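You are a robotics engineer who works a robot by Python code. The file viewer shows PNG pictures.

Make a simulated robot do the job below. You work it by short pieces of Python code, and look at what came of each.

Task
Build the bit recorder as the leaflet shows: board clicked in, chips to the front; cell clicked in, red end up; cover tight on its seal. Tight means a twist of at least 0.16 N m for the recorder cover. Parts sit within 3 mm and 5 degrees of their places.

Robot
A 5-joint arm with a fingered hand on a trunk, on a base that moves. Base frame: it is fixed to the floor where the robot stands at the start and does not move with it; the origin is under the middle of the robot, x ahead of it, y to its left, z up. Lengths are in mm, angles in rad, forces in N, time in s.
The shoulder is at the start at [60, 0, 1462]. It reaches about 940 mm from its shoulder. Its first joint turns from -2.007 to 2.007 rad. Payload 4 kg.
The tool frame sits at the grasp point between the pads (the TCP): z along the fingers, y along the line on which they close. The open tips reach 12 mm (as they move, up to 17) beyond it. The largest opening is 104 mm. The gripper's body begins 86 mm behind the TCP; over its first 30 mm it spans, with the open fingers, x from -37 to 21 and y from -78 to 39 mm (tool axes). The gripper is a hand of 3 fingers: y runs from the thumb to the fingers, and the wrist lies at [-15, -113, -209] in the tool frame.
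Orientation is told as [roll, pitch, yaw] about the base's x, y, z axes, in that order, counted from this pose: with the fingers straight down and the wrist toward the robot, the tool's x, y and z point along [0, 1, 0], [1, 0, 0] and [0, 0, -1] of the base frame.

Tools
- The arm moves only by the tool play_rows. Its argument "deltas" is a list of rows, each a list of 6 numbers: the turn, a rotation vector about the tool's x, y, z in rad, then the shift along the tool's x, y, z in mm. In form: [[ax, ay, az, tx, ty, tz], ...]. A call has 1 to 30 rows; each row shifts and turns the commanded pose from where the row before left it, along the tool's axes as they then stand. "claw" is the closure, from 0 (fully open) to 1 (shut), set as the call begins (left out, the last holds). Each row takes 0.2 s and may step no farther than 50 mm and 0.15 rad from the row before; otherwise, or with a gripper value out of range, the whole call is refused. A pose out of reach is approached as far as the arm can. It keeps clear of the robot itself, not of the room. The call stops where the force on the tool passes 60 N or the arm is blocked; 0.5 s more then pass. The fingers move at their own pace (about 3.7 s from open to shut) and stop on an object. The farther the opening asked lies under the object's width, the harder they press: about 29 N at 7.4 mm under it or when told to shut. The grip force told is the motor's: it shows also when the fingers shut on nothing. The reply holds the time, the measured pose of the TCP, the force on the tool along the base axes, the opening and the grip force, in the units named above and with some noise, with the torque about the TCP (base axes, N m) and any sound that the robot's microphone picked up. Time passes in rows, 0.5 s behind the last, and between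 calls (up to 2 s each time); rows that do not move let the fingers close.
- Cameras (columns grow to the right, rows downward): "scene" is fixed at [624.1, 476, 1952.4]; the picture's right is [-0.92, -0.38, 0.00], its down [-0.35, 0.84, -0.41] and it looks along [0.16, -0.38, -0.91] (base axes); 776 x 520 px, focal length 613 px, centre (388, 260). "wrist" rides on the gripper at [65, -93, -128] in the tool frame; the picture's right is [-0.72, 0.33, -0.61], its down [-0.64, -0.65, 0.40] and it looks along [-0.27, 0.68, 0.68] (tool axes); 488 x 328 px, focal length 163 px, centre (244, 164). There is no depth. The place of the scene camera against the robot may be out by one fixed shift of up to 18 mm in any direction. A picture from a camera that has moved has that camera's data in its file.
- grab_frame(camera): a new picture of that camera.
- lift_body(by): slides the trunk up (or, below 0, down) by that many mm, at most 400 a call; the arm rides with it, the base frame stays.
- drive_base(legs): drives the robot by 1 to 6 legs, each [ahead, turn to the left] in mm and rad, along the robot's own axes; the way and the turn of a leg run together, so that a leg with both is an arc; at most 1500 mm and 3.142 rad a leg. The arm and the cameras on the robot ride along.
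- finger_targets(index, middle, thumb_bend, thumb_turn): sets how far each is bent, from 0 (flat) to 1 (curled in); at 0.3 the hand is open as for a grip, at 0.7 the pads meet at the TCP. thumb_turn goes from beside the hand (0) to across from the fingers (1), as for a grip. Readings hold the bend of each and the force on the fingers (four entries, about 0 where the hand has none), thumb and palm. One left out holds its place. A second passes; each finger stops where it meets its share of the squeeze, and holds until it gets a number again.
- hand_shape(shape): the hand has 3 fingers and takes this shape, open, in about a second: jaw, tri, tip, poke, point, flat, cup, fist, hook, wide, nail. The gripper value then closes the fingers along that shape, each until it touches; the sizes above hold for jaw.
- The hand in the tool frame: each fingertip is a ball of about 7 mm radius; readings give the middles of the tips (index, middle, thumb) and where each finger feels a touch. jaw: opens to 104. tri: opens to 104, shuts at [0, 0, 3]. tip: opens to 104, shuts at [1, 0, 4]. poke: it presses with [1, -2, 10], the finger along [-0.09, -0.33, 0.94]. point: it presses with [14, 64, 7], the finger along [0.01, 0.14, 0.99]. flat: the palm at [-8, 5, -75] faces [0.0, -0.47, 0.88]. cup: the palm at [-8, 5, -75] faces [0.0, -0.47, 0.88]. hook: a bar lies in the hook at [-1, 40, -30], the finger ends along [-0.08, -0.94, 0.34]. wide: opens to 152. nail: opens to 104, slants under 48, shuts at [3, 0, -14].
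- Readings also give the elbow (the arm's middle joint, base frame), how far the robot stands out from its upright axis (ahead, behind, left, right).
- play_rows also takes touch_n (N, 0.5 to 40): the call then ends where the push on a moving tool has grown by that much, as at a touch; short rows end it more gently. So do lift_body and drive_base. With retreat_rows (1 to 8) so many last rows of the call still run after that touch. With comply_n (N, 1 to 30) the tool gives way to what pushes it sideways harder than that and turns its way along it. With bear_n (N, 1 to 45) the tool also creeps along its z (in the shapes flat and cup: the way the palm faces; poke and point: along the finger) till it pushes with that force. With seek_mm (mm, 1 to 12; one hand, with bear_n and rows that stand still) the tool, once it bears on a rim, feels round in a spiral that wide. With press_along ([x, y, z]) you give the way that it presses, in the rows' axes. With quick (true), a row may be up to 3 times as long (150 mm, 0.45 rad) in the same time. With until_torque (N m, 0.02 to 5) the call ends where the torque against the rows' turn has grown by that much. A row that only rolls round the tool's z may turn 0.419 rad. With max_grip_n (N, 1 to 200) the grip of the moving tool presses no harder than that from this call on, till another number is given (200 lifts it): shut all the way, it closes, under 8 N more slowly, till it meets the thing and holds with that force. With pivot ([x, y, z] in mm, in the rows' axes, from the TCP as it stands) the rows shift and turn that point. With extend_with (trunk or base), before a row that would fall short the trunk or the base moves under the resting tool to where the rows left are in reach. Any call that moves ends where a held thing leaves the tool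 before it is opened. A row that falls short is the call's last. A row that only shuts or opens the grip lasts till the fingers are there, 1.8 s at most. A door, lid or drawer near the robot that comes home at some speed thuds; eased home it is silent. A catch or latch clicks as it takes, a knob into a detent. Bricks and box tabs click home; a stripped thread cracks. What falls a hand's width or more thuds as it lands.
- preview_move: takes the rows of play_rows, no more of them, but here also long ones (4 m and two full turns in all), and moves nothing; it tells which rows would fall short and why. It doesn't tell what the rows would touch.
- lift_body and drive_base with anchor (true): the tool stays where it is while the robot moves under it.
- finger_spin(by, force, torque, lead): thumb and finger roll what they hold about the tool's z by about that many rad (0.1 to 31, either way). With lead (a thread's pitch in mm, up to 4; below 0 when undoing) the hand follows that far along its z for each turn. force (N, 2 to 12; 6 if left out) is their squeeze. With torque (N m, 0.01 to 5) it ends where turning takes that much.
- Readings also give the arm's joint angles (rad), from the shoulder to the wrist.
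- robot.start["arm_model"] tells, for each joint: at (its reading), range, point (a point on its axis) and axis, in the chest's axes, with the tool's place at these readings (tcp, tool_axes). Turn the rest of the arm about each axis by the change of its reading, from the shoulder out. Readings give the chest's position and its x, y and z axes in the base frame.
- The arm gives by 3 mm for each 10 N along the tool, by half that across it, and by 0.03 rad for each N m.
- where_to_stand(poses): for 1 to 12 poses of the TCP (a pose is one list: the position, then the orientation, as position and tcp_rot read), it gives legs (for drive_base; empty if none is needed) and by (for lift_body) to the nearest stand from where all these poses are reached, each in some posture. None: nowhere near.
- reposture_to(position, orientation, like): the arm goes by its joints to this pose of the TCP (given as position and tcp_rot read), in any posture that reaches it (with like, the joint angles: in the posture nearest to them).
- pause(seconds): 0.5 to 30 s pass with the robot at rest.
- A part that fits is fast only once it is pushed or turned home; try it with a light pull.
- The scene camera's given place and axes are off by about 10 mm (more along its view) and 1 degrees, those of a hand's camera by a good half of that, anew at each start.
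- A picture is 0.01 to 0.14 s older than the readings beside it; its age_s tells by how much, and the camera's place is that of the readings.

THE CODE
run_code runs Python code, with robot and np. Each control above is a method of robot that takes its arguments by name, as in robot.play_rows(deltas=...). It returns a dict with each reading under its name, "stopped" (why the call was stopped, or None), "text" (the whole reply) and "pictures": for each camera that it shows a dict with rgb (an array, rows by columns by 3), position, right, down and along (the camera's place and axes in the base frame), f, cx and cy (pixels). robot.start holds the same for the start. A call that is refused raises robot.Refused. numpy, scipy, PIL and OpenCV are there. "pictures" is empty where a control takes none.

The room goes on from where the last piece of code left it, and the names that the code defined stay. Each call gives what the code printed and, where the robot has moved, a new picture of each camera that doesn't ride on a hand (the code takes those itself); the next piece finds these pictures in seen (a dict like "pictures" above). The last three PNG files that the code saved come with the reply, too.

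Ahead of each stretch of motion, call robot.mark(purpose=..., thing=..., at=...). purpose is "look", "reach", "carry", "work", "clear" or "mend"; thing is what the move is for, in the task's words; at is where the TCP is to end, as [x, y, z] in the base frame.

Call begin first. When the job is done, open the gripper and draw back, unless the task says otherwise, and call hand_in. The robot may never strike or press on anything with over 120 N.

Request:
begin()

```text
The code runs in /workdir/runs/start0.
time_s: 0.0
position: [310.4, -138.1, 1020.2]
tcp_rot: [0.051, -0.484, -0.613]
contact_force: [-0.5, -0.4, -0.3]
moment: [0.04, 0.0, -0.01]
gripper_width: 103.6
gripper_force: 0.0
shape: jaw
bend: [0.3, 0.3, 0.3, 0.97]
finger forces: [0.1, 0.1, 0.1, 0.1, 0.0, 0.0]
fingertips: [[6.7, 58.0, 3.3], [-11.3, 58.9, 4.3], [0.5, -59.1, 1.9]]
joint angles: [0.567, 1.621, 0.0, 2.4, 0.0, -2.011, 0.049]
elbow: [343.3, -179.8, 1407.7]
trunk travel left (down, up): [-975.0, 15.0]
robot x, y, heading: [-0.3, 1.4, 0.003]
stands out: [429.0, 286.0, 326.0, 326.0]
chest position: [0.1, -0.0, 1461.4]
chest axes: [[1.0, 0.0, 0.0], [0.0, 1.0, 0.0], [0.0, 0.0, 1.0]]
at 0 s; pictures: scene
```

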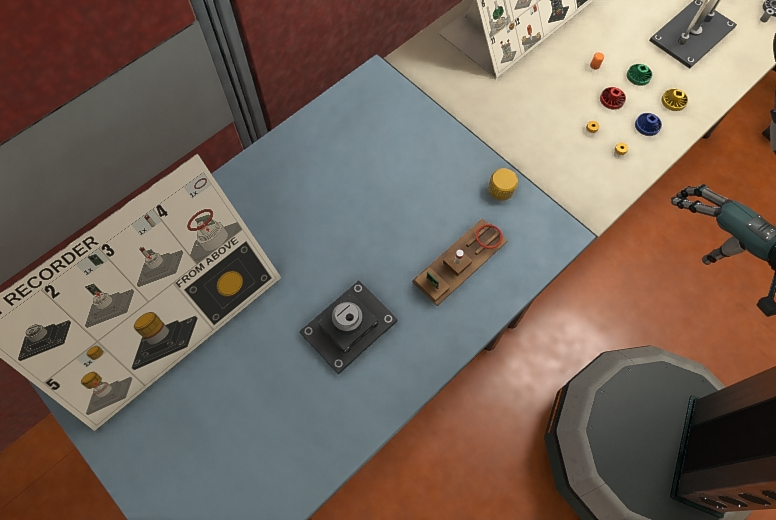

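```python
from PIL import Image
import cv2, json
s=robot.start
print(s.keys())
for k,v in s.items():
    if k not in('pictures','text'): print(k,v)
p=s['pictures']['scene']
print({k:v for k,v in p.items() if k!='rgb'})
def crop(pic,box,sc,name):
    rgb=pic['rgb'] if isinstance(pic,dict) else pic
    im=Image.fromarray(np.asarray(rgb).astype(np.uint8)).crop(box)
    im=im.resize((int(im.width*sc),int(im.height*sc)),Image.BICUBIC); im.save(name)
crop(p,(0,140,300,440),4,'a.png')
crop(p,(280,150,540,390),4.5,'b.png')
w=robot.grab_frame(camera='wrist')
pw=w['pictures']['wrist']
print({k:v for k,v in pw.items() if k!='rgb'})
crop(pw,(0,0,488,328),2,'c.png')
```

```text
dict_keys(['stopped', 'text', 'time_s', 'position', 'tcp_rot', 'contact_force', 'moment', 'gripper_width', 'gripper_force', 'shape', 'bend', 'finger forces', 'fingertips', 'joint angles', 'elbow', 'trunk travel left (down, up)', 'robot x, y, heading', 'stands out', 'chest position', 'chest axes', 'pictures', 'arm_model'])
stopped None
time_s 0.0
position [310.4, -138.1, 1020.2]
tcp_rot [0.051, -0.484, -0.613]
contact_force [-0.5, -0.4, -0.3]
moment [0.04, 0.0, -0.01]
gripper_width 103.6
gripper_force 0.0
shape jaw
bend [0.3, 0.3, 0.3, 0.97]
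finger forces [0.1, 0.1, 0.1, 0.1, 0.0, 0.0]
fingertips [[6.7, 58.0, 3.3], [-11.3, 58.9, 4.3], [0.5, -59.1, 1.9]]
joint angles [0.567, 1.621, 0.0, 2.4, 0.0, -2.011, 0.049]
elbow [343.3, -179.8, 1407.7]
trunk travel left (down, up) [-975.0, 15.0]
robot x, y, heading [-0.3, 1.4, 0.003]
stands out [429.0, 286.0, 326.0, 326.0]
chest position [0.1, -0.0, 1461.4]
chest axes [[1.0, 0.0, 0.0], [0.0, 1.0, 0.0], [0.0, 0.0, 1.0]]
arm_model {'at': [0.56671, 1.62159, 0.0, 2.39948, 0.0, -2.0101, 0.04974], 'range': [[-1.95477, 1.95477], [-0.31416, 2.70526], [0.0, 0.0], [0.03491, 2.56563], [0.0, 0.0], [-2.00713, 2.00713], [-3.00197, 3.00197]], 'point': [[60.0, 0.0, -99.9], [60.0, 0.0, 0.1], [145.8, -54.6, -5.1], [344.3, -181.0, -54.5], [290.7, -146.8, -155.6], [133.9, -47.1, -309.4], [187.4, -81.1, -339.2]], 'axis': [[0.0, 0.0, -1.0], [0.5369, 0.8437, 0.0], [0.0, 0.0, 0.0], [0.5369, 0.8437, 0.0], [0.0, 0.0, 0.0], [0.5369, 0.8437, 0.0], [0.7633, -0.4857, -0.4261]], 'slides': [False, False, False, False, False, False, False], 'tcp': [310.2, -139.3, -440.9], 'tool_axes': [[0.554, 0.8313, 0.045], [0.7248, -0.5082, 0.4652], [0.4096, -0.2251, -0.8841]]}
{'position': array([ 624.1,  476. , 1952.4]), 'right': array([-0.9238, -0.3829,  0.    ]), 'down': array([-0.3494,  0.843 , -0.4089]), 'along': array([ 0.1566, -0.3777, -0.9126]), 'f': 612.6, 'cx': 388.0, 'cy': 260.0, 'age_s': 0.102}
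{'position': array([ 226.3,   -9.3, 1095. ]), 'right': array([-0.4123, -0.6256,  0.6623]), 'down': array([-0.6631, -0.2924, -0.6891]), 'along': array([ 0.6247, -0.7232, -0.2942]), 'f': 163.1, 'cx': 244.0, 'cy': 164.0, 'age_s': 0.099}
at 0 s; pictures: a.png, b.png, c.png
```

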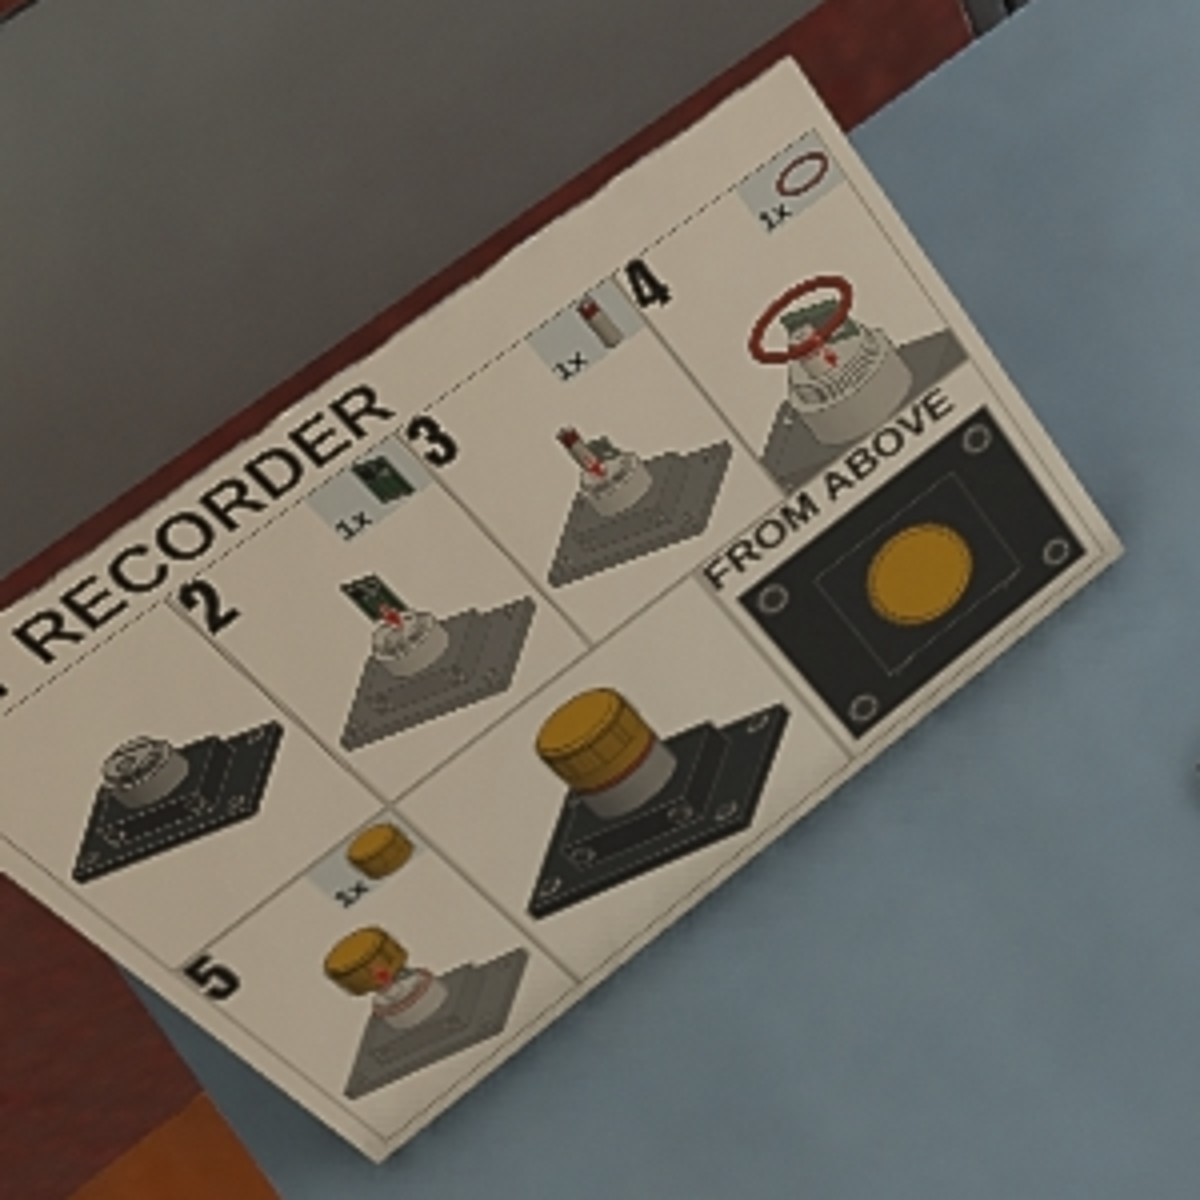

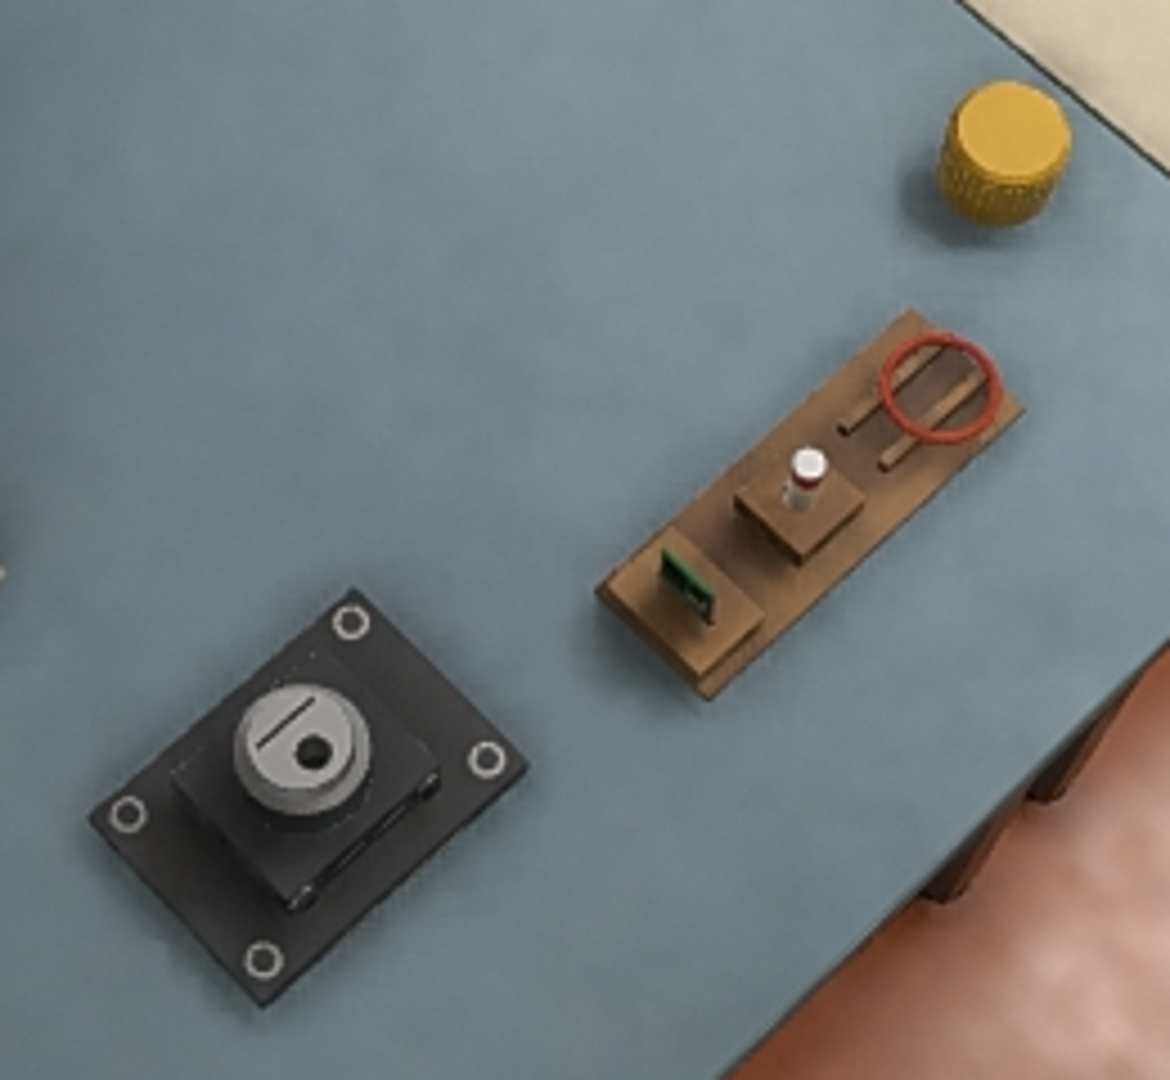

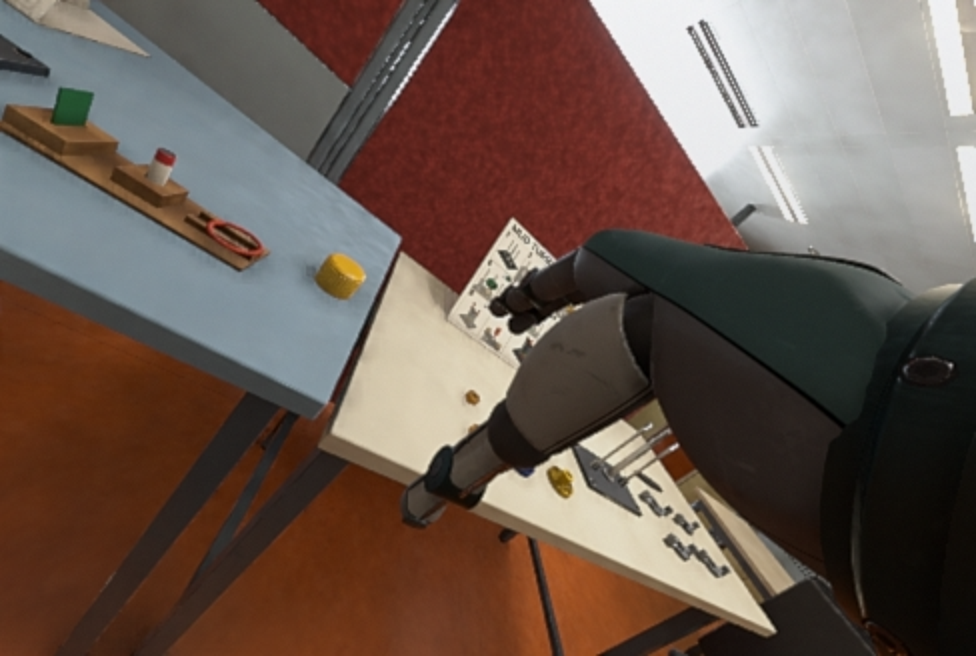

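```python
def avg(cam,n=8):
    ps=[robot.grab_frame(camera=cam)['pictures'][cam] for i in range(n)]
    q=dict(ps[-1]); q['rgb']=np.mean([np.asarray(x['rgb'],float) for x in ps],0)
    for k in('position','right','down','along'): q[k]=np.mean([x[k] for x in ps],0)
    return q
S0=avg('scene',16); W0=avg('wrist',16)
def crop(pic,box,sc,name,gain=1.0,grid=0,gamma=1.0):
    rgb=pic['rgb'] if isinstance(pic,dict) else pic
    a=np.asarray(rgb,np.float32)[box[1]:box[3],box[0]:box[2]]
    a=cv2.resize(a,None,fx=sc,fy=sc,interpolation=cv2.INTER_CUBIC)
    a=(255*(np.clip(a*gain,0,255)/255)**gamma).astype(np.uint8).copy()
    if grid:
        for u in range((box[0]//grid+1)*grid,box[2],grid):
            x=int((u-box[0]+.5)*sc); cv2.line(a,(x,0),(x,10),(255,255,0),1); cv2.putText(a,str(u),(x-12,22),0,0.4,(255,255,0),1)
        for v in range((box[1]//grid+1)*grid,box[3],grid):
            y=int((v-box[1]+.5)*sc); cv2.line(a,(0,y),(10,y),(255,255,0),1); cv2.putText(a,str(v),(12,y+4),0,0.4,(255,255,0),1)
    Image.fromarray(a).save(name)
crop(S0,(405,210,515,315),10,'a.png',1.3,10)
crop(S0,(295,275,405,380),10,'b.png',1.4,10)
crop(W0,(0,0,200,160),6,'c.png',1.3,10)
print(robot.grab_frame(camera='scene')['text'])
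```

```text
taken
at 0 s; pictures: a.png, b.png, c.png
```

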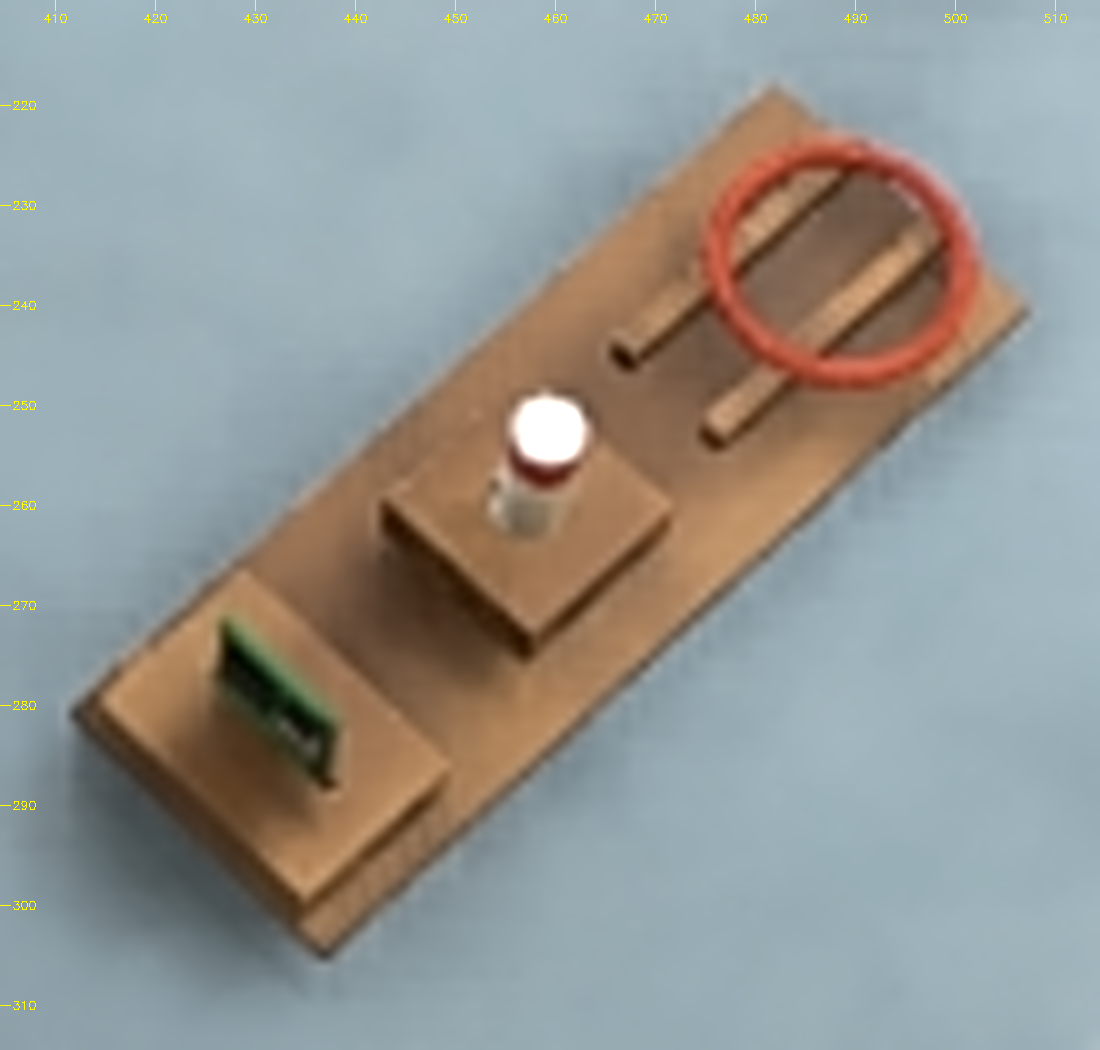

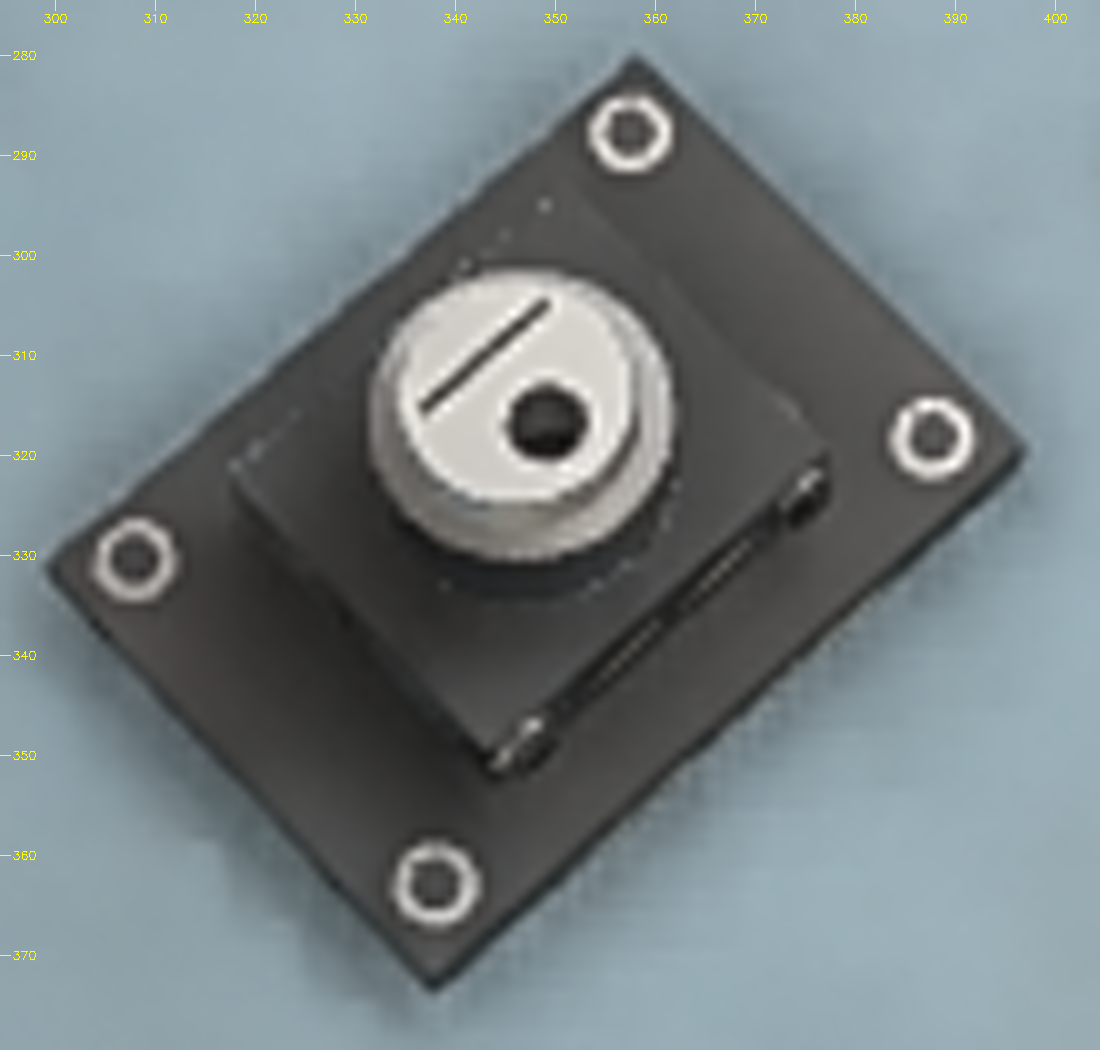

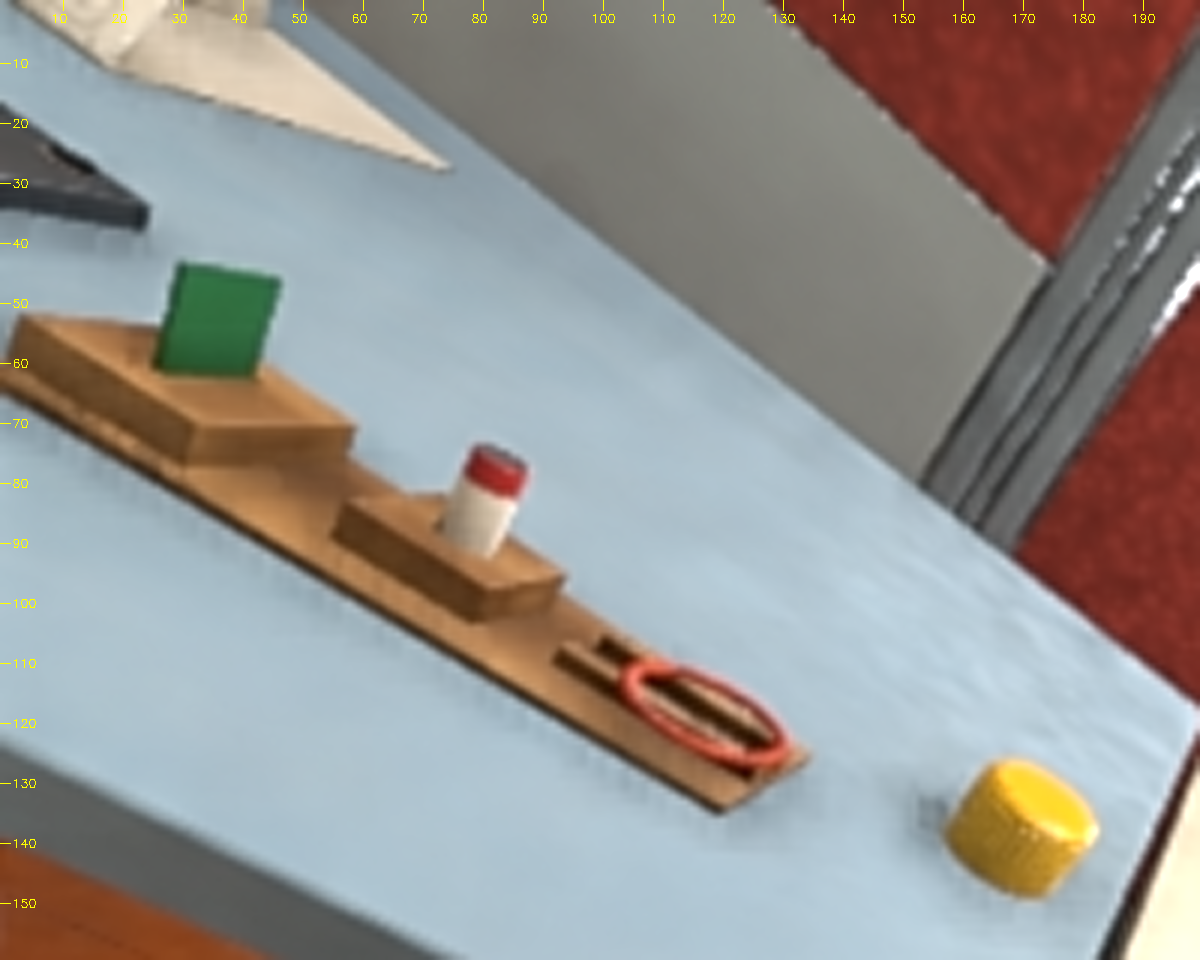

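```python
np.set_printoptions(precision=3,suppress=True,linewidth=160)
from scipy.spatial.transform import Rotation as Rot
from scipy.optimize import least_squares
def ray(p,u,v):
    d=np.asarray(p['along'])+np.asarray(p['right'])*(u-p['cx'])/p['f']+np.asarray(p['down'])*(v-p['cy'])/p['f']
    return np.asarray(p['position'],float),d/np.linalg.norm(d)
def atz(p,u,v,z):
    o,d=ray(p,u,v); return o+d*(z-o[2])/d[2]
def proj(p,X):
    d=np.asarray(X,float)-p['position']; z=d@p['along']
    return np.stack([p['cx']+p['f']*(d@p['right'])/z,p['cy']+p['f']*(d@p['down'])/z],-1)
def tri(obs):
    A=np.zeros((3,3));b=np.zeros(3);R=[]
    for p,u,v in obs:
        o,d=ray(p,u,v);M=np.eye(3)-np.outer(d,d);A+=M;b+=M@o;R.append((M,o))
    X=np.linalg.solve(A,b);return X,[round(float(np.linalg.norm(M@(X-o))),1) for M,o in R]
sa=lambda x,y:(405+x/10,210+y/10); sb=lambda x,y:(295+x/10,275+y/10); wa=lambda x,y:(x/6,y/6)
C={'celltop':(sa(549,429),wa(500,456)),'bd_near':(sa(337,727),wa(180,262)),'bd_far':(sa(225,620),wa(282,280)),
'bb_nl':(sa(305,900),wa(22,315)),'bb_nr':(sa(450,768),wa(195,425)),'bb_fr':(sa(245,570),wa(355,425)),
'cb_nl':(sa(530,632),wa(350,498)),'cb_nr':(sa(672,505),wa(485,590)),'tr_nr':(sa(1028,310),wa(722,808)),'tr_fr':(sa(775,85),wa(810,752)),
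'ring':(sa(840,261),wa(706,713)),'pl_fr':(sb(636,55),wa(148,205)),'cover':((280+1014/4.5,150+131/4.5),wa(1047,802))}
for k,(a,b) in C.items(): print(k,*tri([(S0,*a),(W0,*b)]))
src=np.float32([[0,0]]*4)
# leaflet rectified
src=np.float32([[197.5,153.5],[281.5,277.5],[94.5,431],[-40,322]])
crop(S0,(60,230,160,340),10,'a.png',1.5)
crop(S0,(125,165,255,295),9,'b.png',1.5)
crop(S0,(65,300,205,425),8,'c.png',1.5)
```

```text
celltop [680.74   -4.385 913.731] [13.2, 13.2]
bd_near [694.653  67.155 916.292] [13.1, 13.1]
bd_far [721.68   54.476 915.893] [12.4, 12.4]
bb_nl [689.729  87.705 882.231] [13.2, 13.2]
bb_nr [674.508  52.614 880.876] [13.4, 13.4]
bb_fr [725.018  30.204 881.311] [13.6, 13.6]
cb_nl [670.805  20.895 881.491] [13.0, 13.0]
cb_nr [655.254 -14.575 878.922] [13.6, 13.6]
tr_nr [606.447 -90.772 860.055] [12.8, 12.8]
tr_fr [ 669.524 -118.773  861.208] [12.5, 12.5]
ring [643.794 -78.985 873.901] [13.2, 13.2]
pl_fr [839.176 103.931 873.287] [13.6, 13.6]
cover [ 656.871 -206.193  891.354] [10.7, 10.7]
at 0 s; pictures: a.png, b.png, c.png
```

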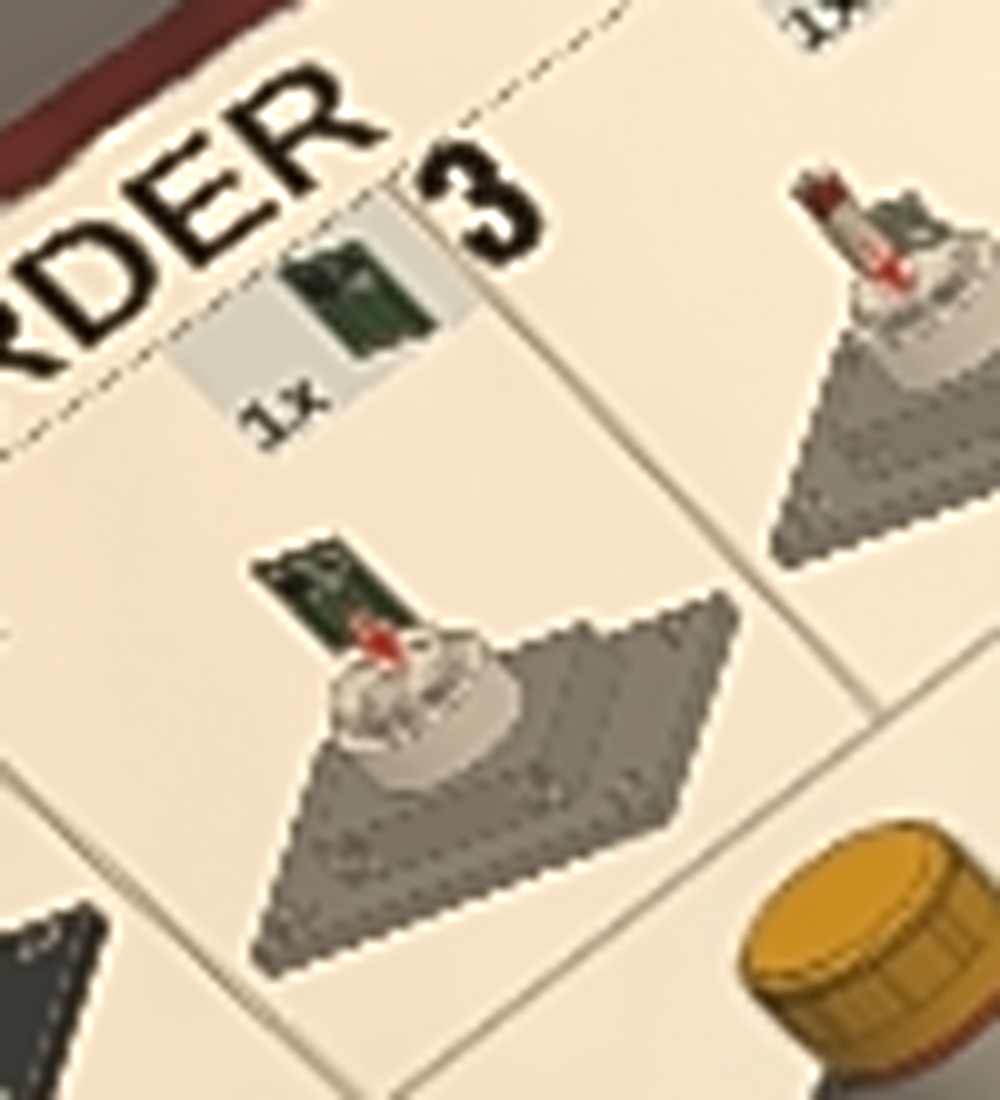

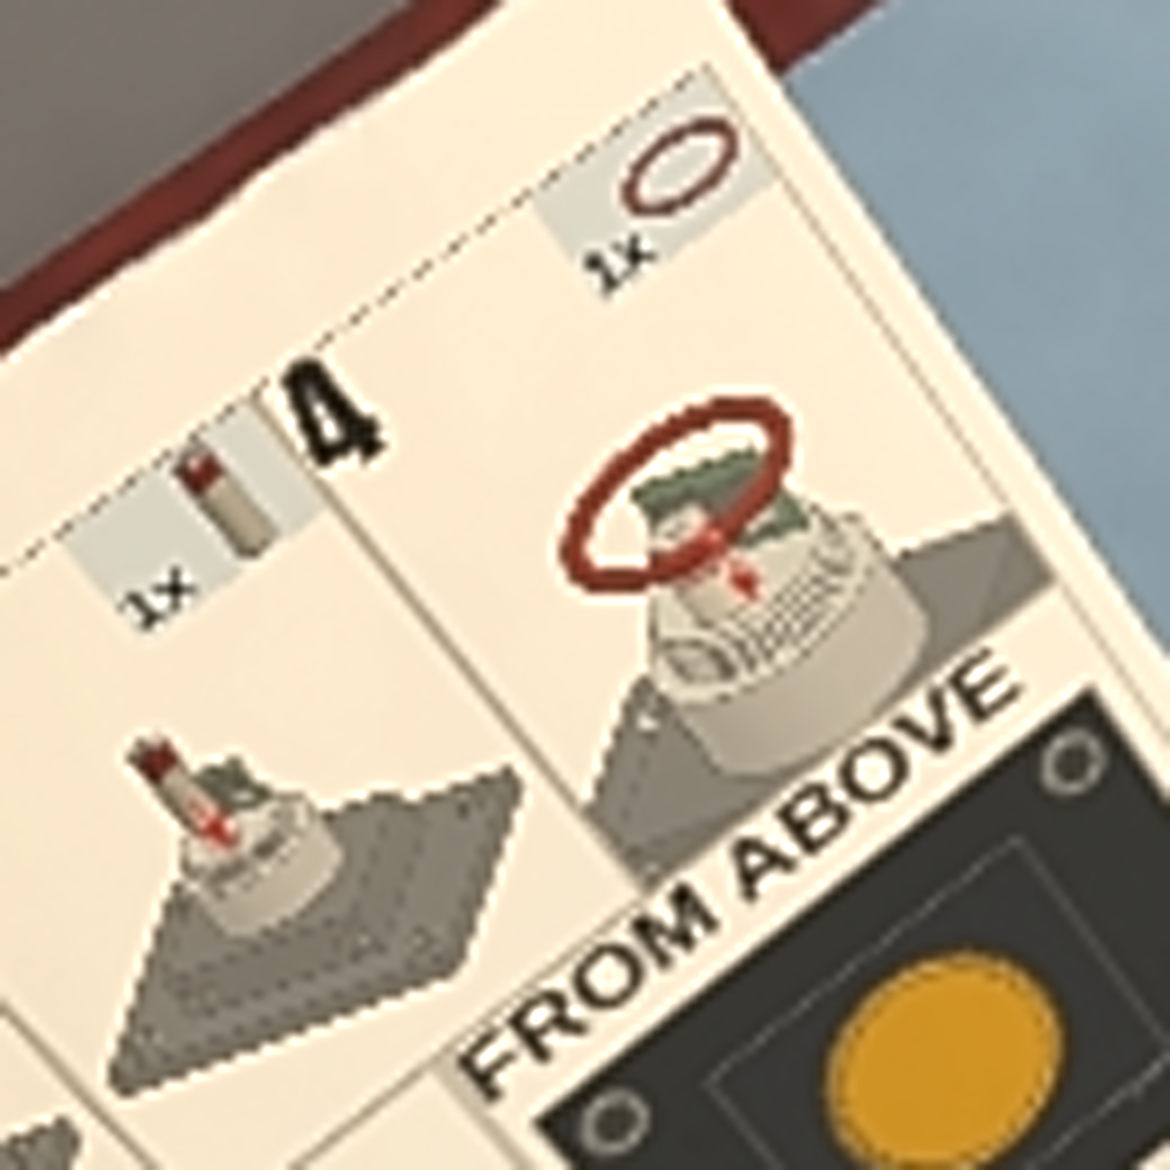

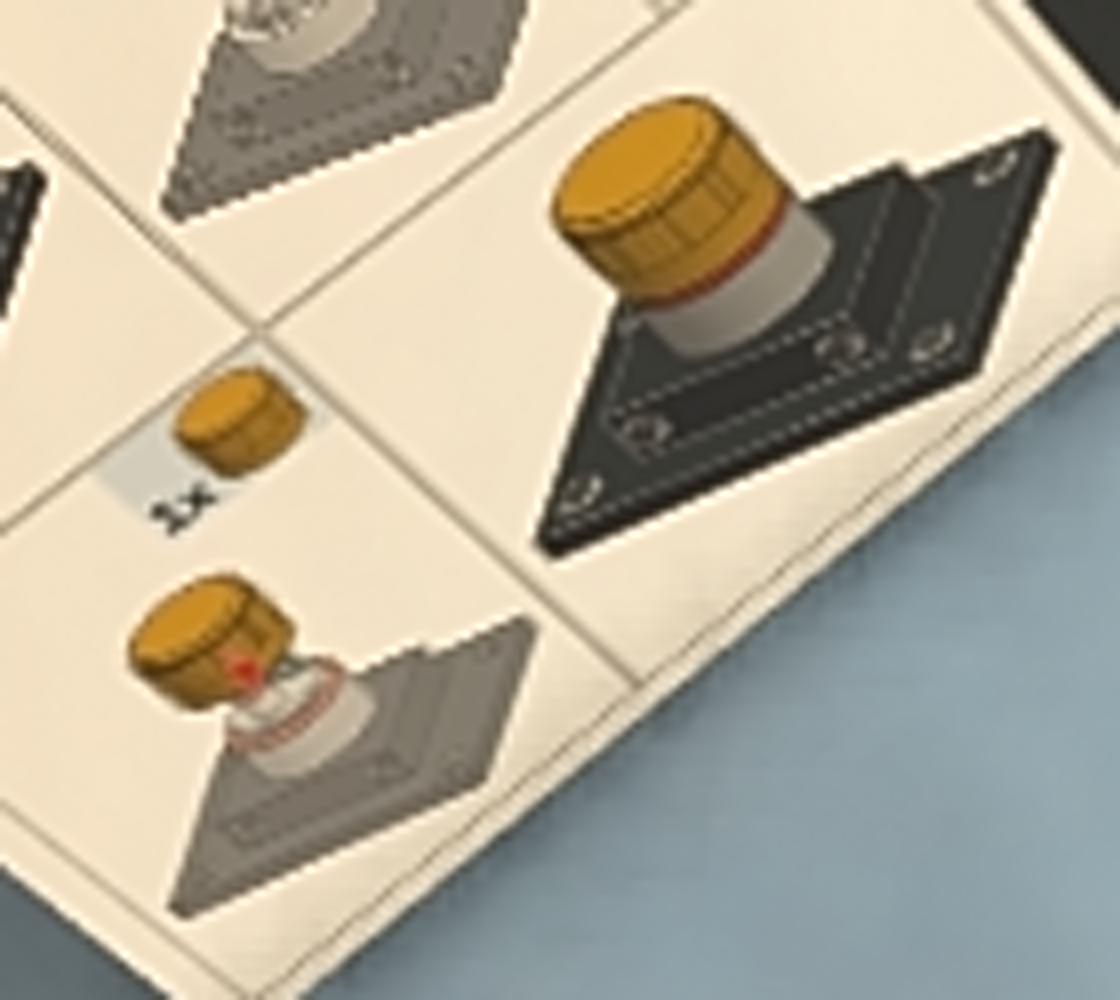

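```python
AM=s['arm_model']
def fk(q,chest=np.array([0,0,1461.4]),hd=0.):
    R=np.eye(3);t=np.zeros(3)
    for i in range(7):
        a=np.array(AM['axis'][i],float)
        if np.linalg.norm(a)<.5: continue
        a/=np.linalg.norm(a);p=np.array(AM['point'][i]);Ri=Rot.from_rotvec(a*(q[i]-AM['at'][i])).as_matrix()
        t=t+R@(p-Ri@p);R=R@Ri
    T0=Rot.from_matrix(np.array(AM['tool_axes']).T).as_matrix()
    H=Rot.from_euler('z',hd).as_matrix()
    return chest+H@(R@np.array(AM['tcp'])+t),H@R@T0
R0=np.array([[0,1,0],[1,0,0],[0,0,-1.]]).T
def rpy2R(r): return Rot.from_euler('xyz',r).as_matrix()@R0
def R2rpy(R): return Rot.from_matrix(R@R0.T).as_euler('xyz')
P,R=fk(s['joint angles']);print(P,R2rpy(R));print(R,rpy2R(s['tcp_rot']))
for nm,uv in dict(fr=(597,237),fl=(308,520),br=(378,55),l1=(33,388),l2=(128,520),lf1=(281.5,277.5),lf2=(94.5,431)).items(): print(nm,atz(S0,*uv,855))
for nm,xy in dict(fr=(636,55),nr=(1026,448),nl=(434,985),fl=(48,565)).items(): print('plate',nm,atz(S0,*sb(*xy),868))
for nm,xy in dict(s1=(421,412),s2=(549,301),hole=(547,423),c=(516,386)).items(): print('rec',nm,atz(S0,*sb(*xy),925))
tips=np.array(s['fingertips']);Pw=np.array(s['position'])+tips@rpy2R(s['tcp_rot']).T
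print(proj(S0,Pw),proj(W0,Pw))
crop(S0,(660,170,776,290),8,'a.png',1.4,10)
crop(W0,(180,100,340,290),6,'b.png',1.6,10,0.7)
crop(S0,(460,220,776,520),3.5,'c.png',1.4,20)
```

```text
[ 310.291 -139.487 1020.862] [ 0.05  -0.485 -0.611]
[[ 0.554  0.725  0.41 ]
 [ 0.831 -0.508 -0.226]
 [ 0.044  0.466 -0.884]] [[ 0.555  0.724  0.409]
 [ 0.831 -0.509 -0.226]
 [ 0.045  0.465 -0.884]]
fr [ 446.2  -184.44  855.  ]
fl [754.384 506.402 855.   ]
br [1032.358 -448.514  855.   ]
l1 [1304.654  498.355  855.   ]
l2 [1028.636  620.075  855.   ]
lf1 [988.863 135.184 855.   ]
lf2 [1160.292  519.889  855.   ]
plate fr [845.647  88.365 868.   ]
plate nr [747.072 132.858 868.   ]
plate nl [806.956 266.977 868.   ]
plate fl [905.073 222.856 868.   ]
rec s1 [841.778 185.606 925.   ]
rec s2 [829.352 157.958 925.   ]
rec hole [820.402 178.957 925.   ]
rec c [828.263 174.766 925.   ]
[[680.546 215.814]
 [687.379 210.405]
 [712.426 274.671]] [[250.723 158.242]
 [260.151 167.079]
 [212.811 255.944]]
at 0 s; pictures: a.png, b.png, c.png
```

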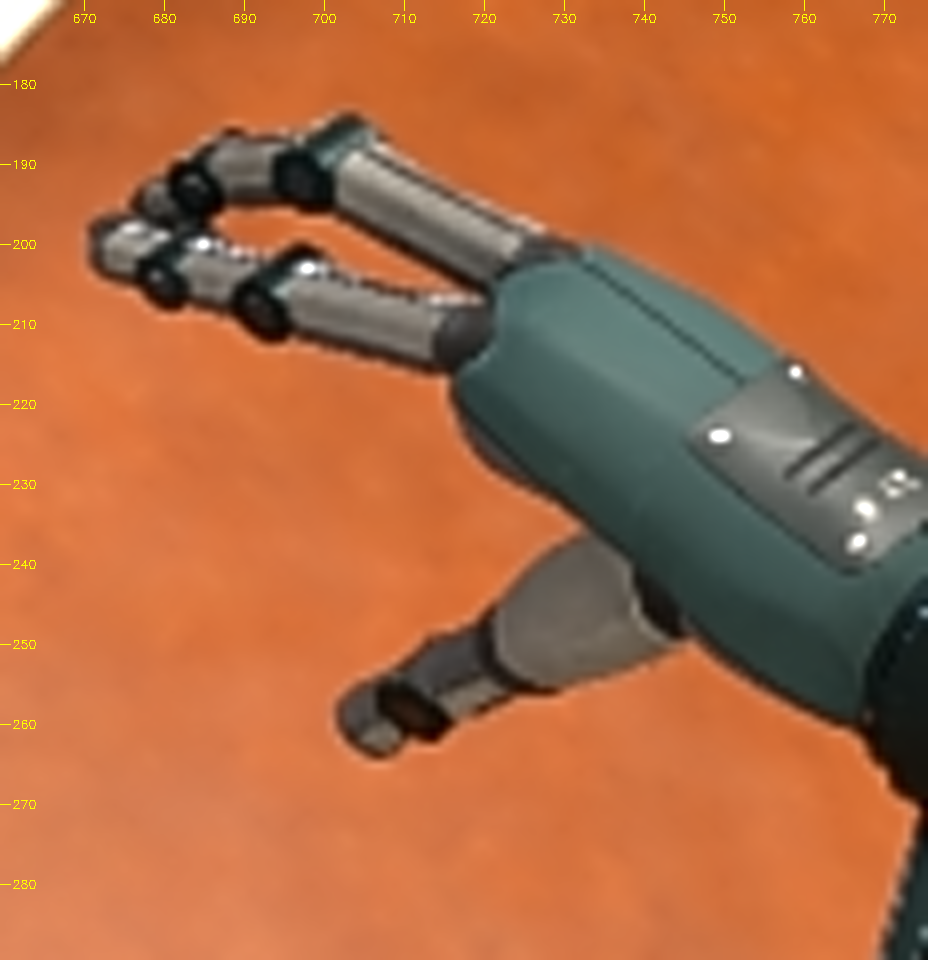

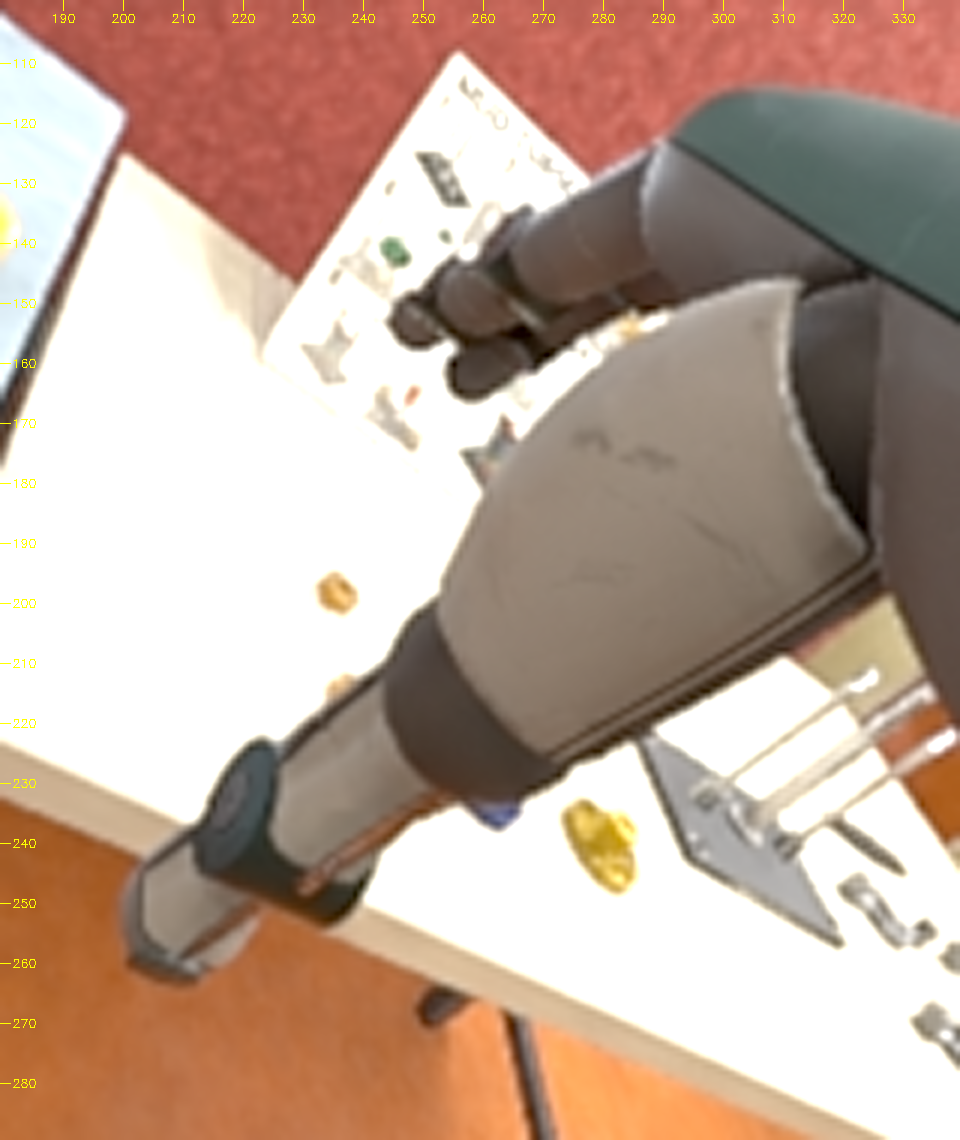

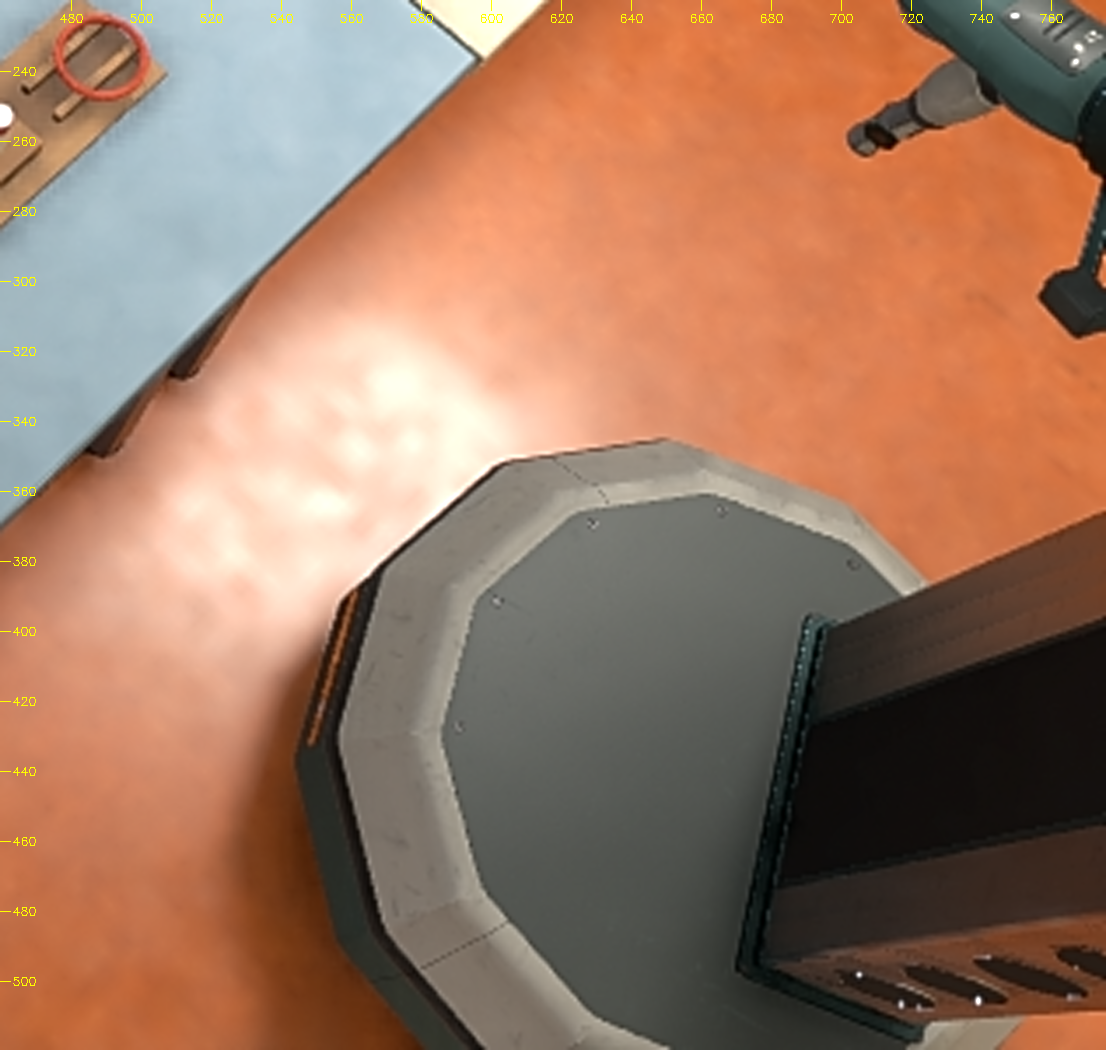

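```python
def camR(p): 
    M=np.array([p['right'],p['down'],p['along']],float).T
    U,_,V=np.linalg.svd(M);return U@V
def corr(p,x):
    R=camR(p);q=dict(p);q['position']=np.asarray(p['position'])+R@x[:3]
    R2=R@Rot.from_rotvec(x[3:6]).as_matrix();q['right'],q['down'],q['along']=R2.T;return q
PIC={'S0':S0,'W0':W0}
OBS=[]  # (pic,name,u,v,sigma)
for k,(a,b) in C.items():
    sg=1.0 if k in('cover','ring') else .5
    OBS+= [('S0',k,*a,sg),('W0',k,*b,sg)]
OBS+=[('S0','tab_fr',597,237,1),('W0','tab_fr',164,201.5,1),('S0','tab_br',378,55,1),('W0','tab_br',201,119.5,1)]
KN=[('S0',Pw[0],674.8,200.9,1.2),('S0',Pw[1],680,196.3,1.5),('S0',Pw[2],706.5,260.3,1.2),('W0',Pw[0],249.2,153.7,1.2),('W0',Pw[1],258.7,162.7,1.2),('W0',Pw[2],209.2,254.7,1.8)]
SAMEZ=[['bd_near','bd_far'],['bb_nl','bb_nr','bb_fr','cb_nl','cb_nr'],['tr_nr','tr_fr'],['tab_fr','tab_br']]
def BA(show=True):
    global XS,XW,PT,CP
    names=sorted({o[1] for o in OBS if len({p[0] for p in OBS if p[1]==o[1]})>1})
    wp=[k for k in PIC if k[0]=='W']
    X0=[tri([(PIC[o[0]],o[2],o[3]) for o in OBS if o[1]==n])[0] for n in names]
    nw=len(wp)
    def un(x):
        cp={k:corr(p,x[:6]) if k[0]=='S' else corr(p,x[6:12]+x[12+6*wp.index(k):18+6*wp.index(k)]) for k,p in PIC.items()}
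        return cp,dict(zip(names,x[12+6*nw:].reshape(-1,3)))
    def f(x):
        cp,pt=un(x);r=[x[:3]/14,x[3:6]/.015,x[6:9]/5,x[9:12]/.009,(x[12:12+6*nw].reshape(-1,6)/np.array([.4,.4,.4,.001,.001,.001])).ravel()]
        for k,n,u,v,sg in OBS:
            if n in pt: r.append((proj(cp[k],pt[n])-[u,v])/sg)
        for k,X,u,v,sg in KN: r.append((proj(cp[k],X)-[u,v])/sg)
        for g in SAMEZ:
            z=np.array([pt[n][2] for n in g if n in pt])
            if len(z): r.append((z-z.mean())/.2)
        return np.concatenate(r)
    x0=np.r_[np.zeros(12+6*nw),np.ravel(X0)]
    sol=least_squares(f,x0,x_scale='jac',loss='soft_l1',f_scale=1.5);XS,XW=sol.x[:6],sol.x[6:12];CP,PT=un(sol.x)
    sd=np.sqrt(np.diag(np.linalg.inv(sol.jac.T@sol.jac)))
    if show:
        print('cost',sol.cost,'XS',XS,'XW',XW,'sdW',sd[6:12])
        for i,n in enumerate(names): print(n,PT[n].round(1),sd[12+6*nw+3*i:15+6*nw+3*i].round(1),' '.join('%s:%.1f'%(o[0],np.linalg.norm(proj(CP[o[0]],PT[n])-o[2:4])) for o in OBS if o[1]==n))
        print([ (k,(proj(CP[k],X)-[u,v]).round(1).tolist()) for k,X,u,v,sg in KN])
BA()
S=CP['S0'];zt=PT['tab_fr'][2]
nv=np.array([np.cos(np.radians(-24)),np.sin(np.radians(-24)),0]);lv=np.array([-nv[1],nv[0],0])
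nl=lambda X:np.array([X@nv,X@lv,X[2]]).round(1)
for nm,uv in dict(fr=(597,237),fl=(308,520),br=(378,55),l1=(33,388),l2=(128,520),lf1=(281.5,277.5),lf2=(94.5,431)).items(): X=atz(S,*uv,zt);print(nm,X,nl(X))
for nm,xy in dict(fr=(636,55),nr=(1026,448),nl=(434,985),fl=(48,565)).items(): X=atz(S,*sb(*xy),zt+10);print('plate',nm,X,nl(X))
for nm,xy in dict(s1=(421,412),s2=(549,301),hole=(547,423),c=(516,386)).items(): X=atz(S,*sb(*xy),zt+70);print('rec',nm,X,nl(X))
for k in('bd_near','bd_far','celltop','ring','cover'):print(k,nl(PT[k]))
for uv in((490,350),(512,327)): print('leg',nl(atz(S,*uv,0)))
```

```text
cost 6.107728691165301 XS [ 3.472  9.76   4.466 -0.01   0.007  0.008] XW [ 1.284  4.666  4.782 -0.001  0.004  0.001] sdW [1.542 1.67  2.337 0.007 0.007 0.007]
bb_fr [710.7  33.  877.4] [5.  3.6 3.8] S0:0.3 W0:0.2
bb_nl [677.6  89.9 877.4] [4.7 3.6 3.8] S0:0.3 W0:0.3
bb_nr [661.2  55.3 877.3] [4.5 3.4 3.8] S0:0.2 W0:0.2
bd_far [707.9  56.4 911.4] [4.9 3.5 3.7] S0:0.5 W0:0.3
bd_near [681.6  69.3 911.4] [4.6 3.4 3.7] S0:0.0 W0:0.1
cb_nl [656.9  23.8 877.4] [4.4 3.2 3.8] S0:0.2 W0:0.4
cb_nr [639.8 -10.4 877.3] [4.1 3.1 3.8] S0:0.2 W0:0.5
celltop [665.5  -1.  910.2] [4.3 3.2 3.5] S0:0.3 W0:0.2
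cover [ 635.7 -195.5  893. ] [4.3 4.1 4.4] S0:0.0 W0:0.0
pl_fr [825.7 105.5 868.9] [6.4 4.4 5. ] S0:0.3 W0:0.2
ring [626.6 -73.2 873.2] [4.3 3.3 4.2] S0:0.3 W0:0.3
tab_br [1002.7 -422.7  856.3] [9.4 8.8 4.4] S0:0.2 W0:0.6
tab_fr [ 429.  -161.7  856.4] [2.6 3.2 4.4] S0:0.5 W0:0.5
tr_fr [ 651.1 -112.   861. ] [4.2 3.3 3.6] S0:0.1 W0:0.2
tr_nr [589.2 -84.  860.9] [3.6 2.9 3.6] S0:0.1 W0:0.2
[('S0', [-0.4, 0.6]), ('S0', [1.2, -0.2]), ('S0', [-0.1, 0.0]), ('W0', [-0.0, 0.5]), ('W0', [0.1, 0.7]), ('W0', [0.1, -1.4])]
fr [ 428.661 -160.645  856.357] [456.9  27.6 856.4]
fl [740.13  518.885 856.357] [465.1 775.1 856.4]
br [1002.92  -422.099  856.357] [1087.9   22.3  856.4]
l1 [1282.944  505.497  856.357] [966.4 983.6 856.4]
l2 [1012.621  628.733  856.357] [669.3 986.2 856.4]
lf1 [967.391 150.176 856.357] [822.7 530.7 856.4]
lf2 [1141.167  528.203  856.357] [827.7 946.7 856.4]
plate fr [826.377 104.057 866.357] [712.6 431.2 866.4]
plate nr [729.342 148.737 866.357] [605.8 432.5 866.4]
plate nl [790.081 280.921 866.357] [607.5 578.  866.4]
plate fl [886.671 236.459 866.357] [713.8 576.7 866.4]
rec s1 [823.317 200.659 926.357] [670.5 518.2 926.4]
rec s2 [810.758 173.526 926.357] [670.1 488.3 926.4]
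rec hole [802.168 194.275 926.357] [653.8 503.8 926.4]
rec c [809.873 190.087 926.357] [662.5 503.1 926.4]
bd_near [594.5 340.6 911.4]
bd_far [623.8 339.5 911.4]
celltop [608.3 269.8 910.2]
ring [602.2 188.  873.2]
cover [660.3  80.  893. ]
leg [513.6  80.3   0. ]
leg [515.5 -30.    0. ]
at 0 s; pictures: none, as the robot has not moved
```

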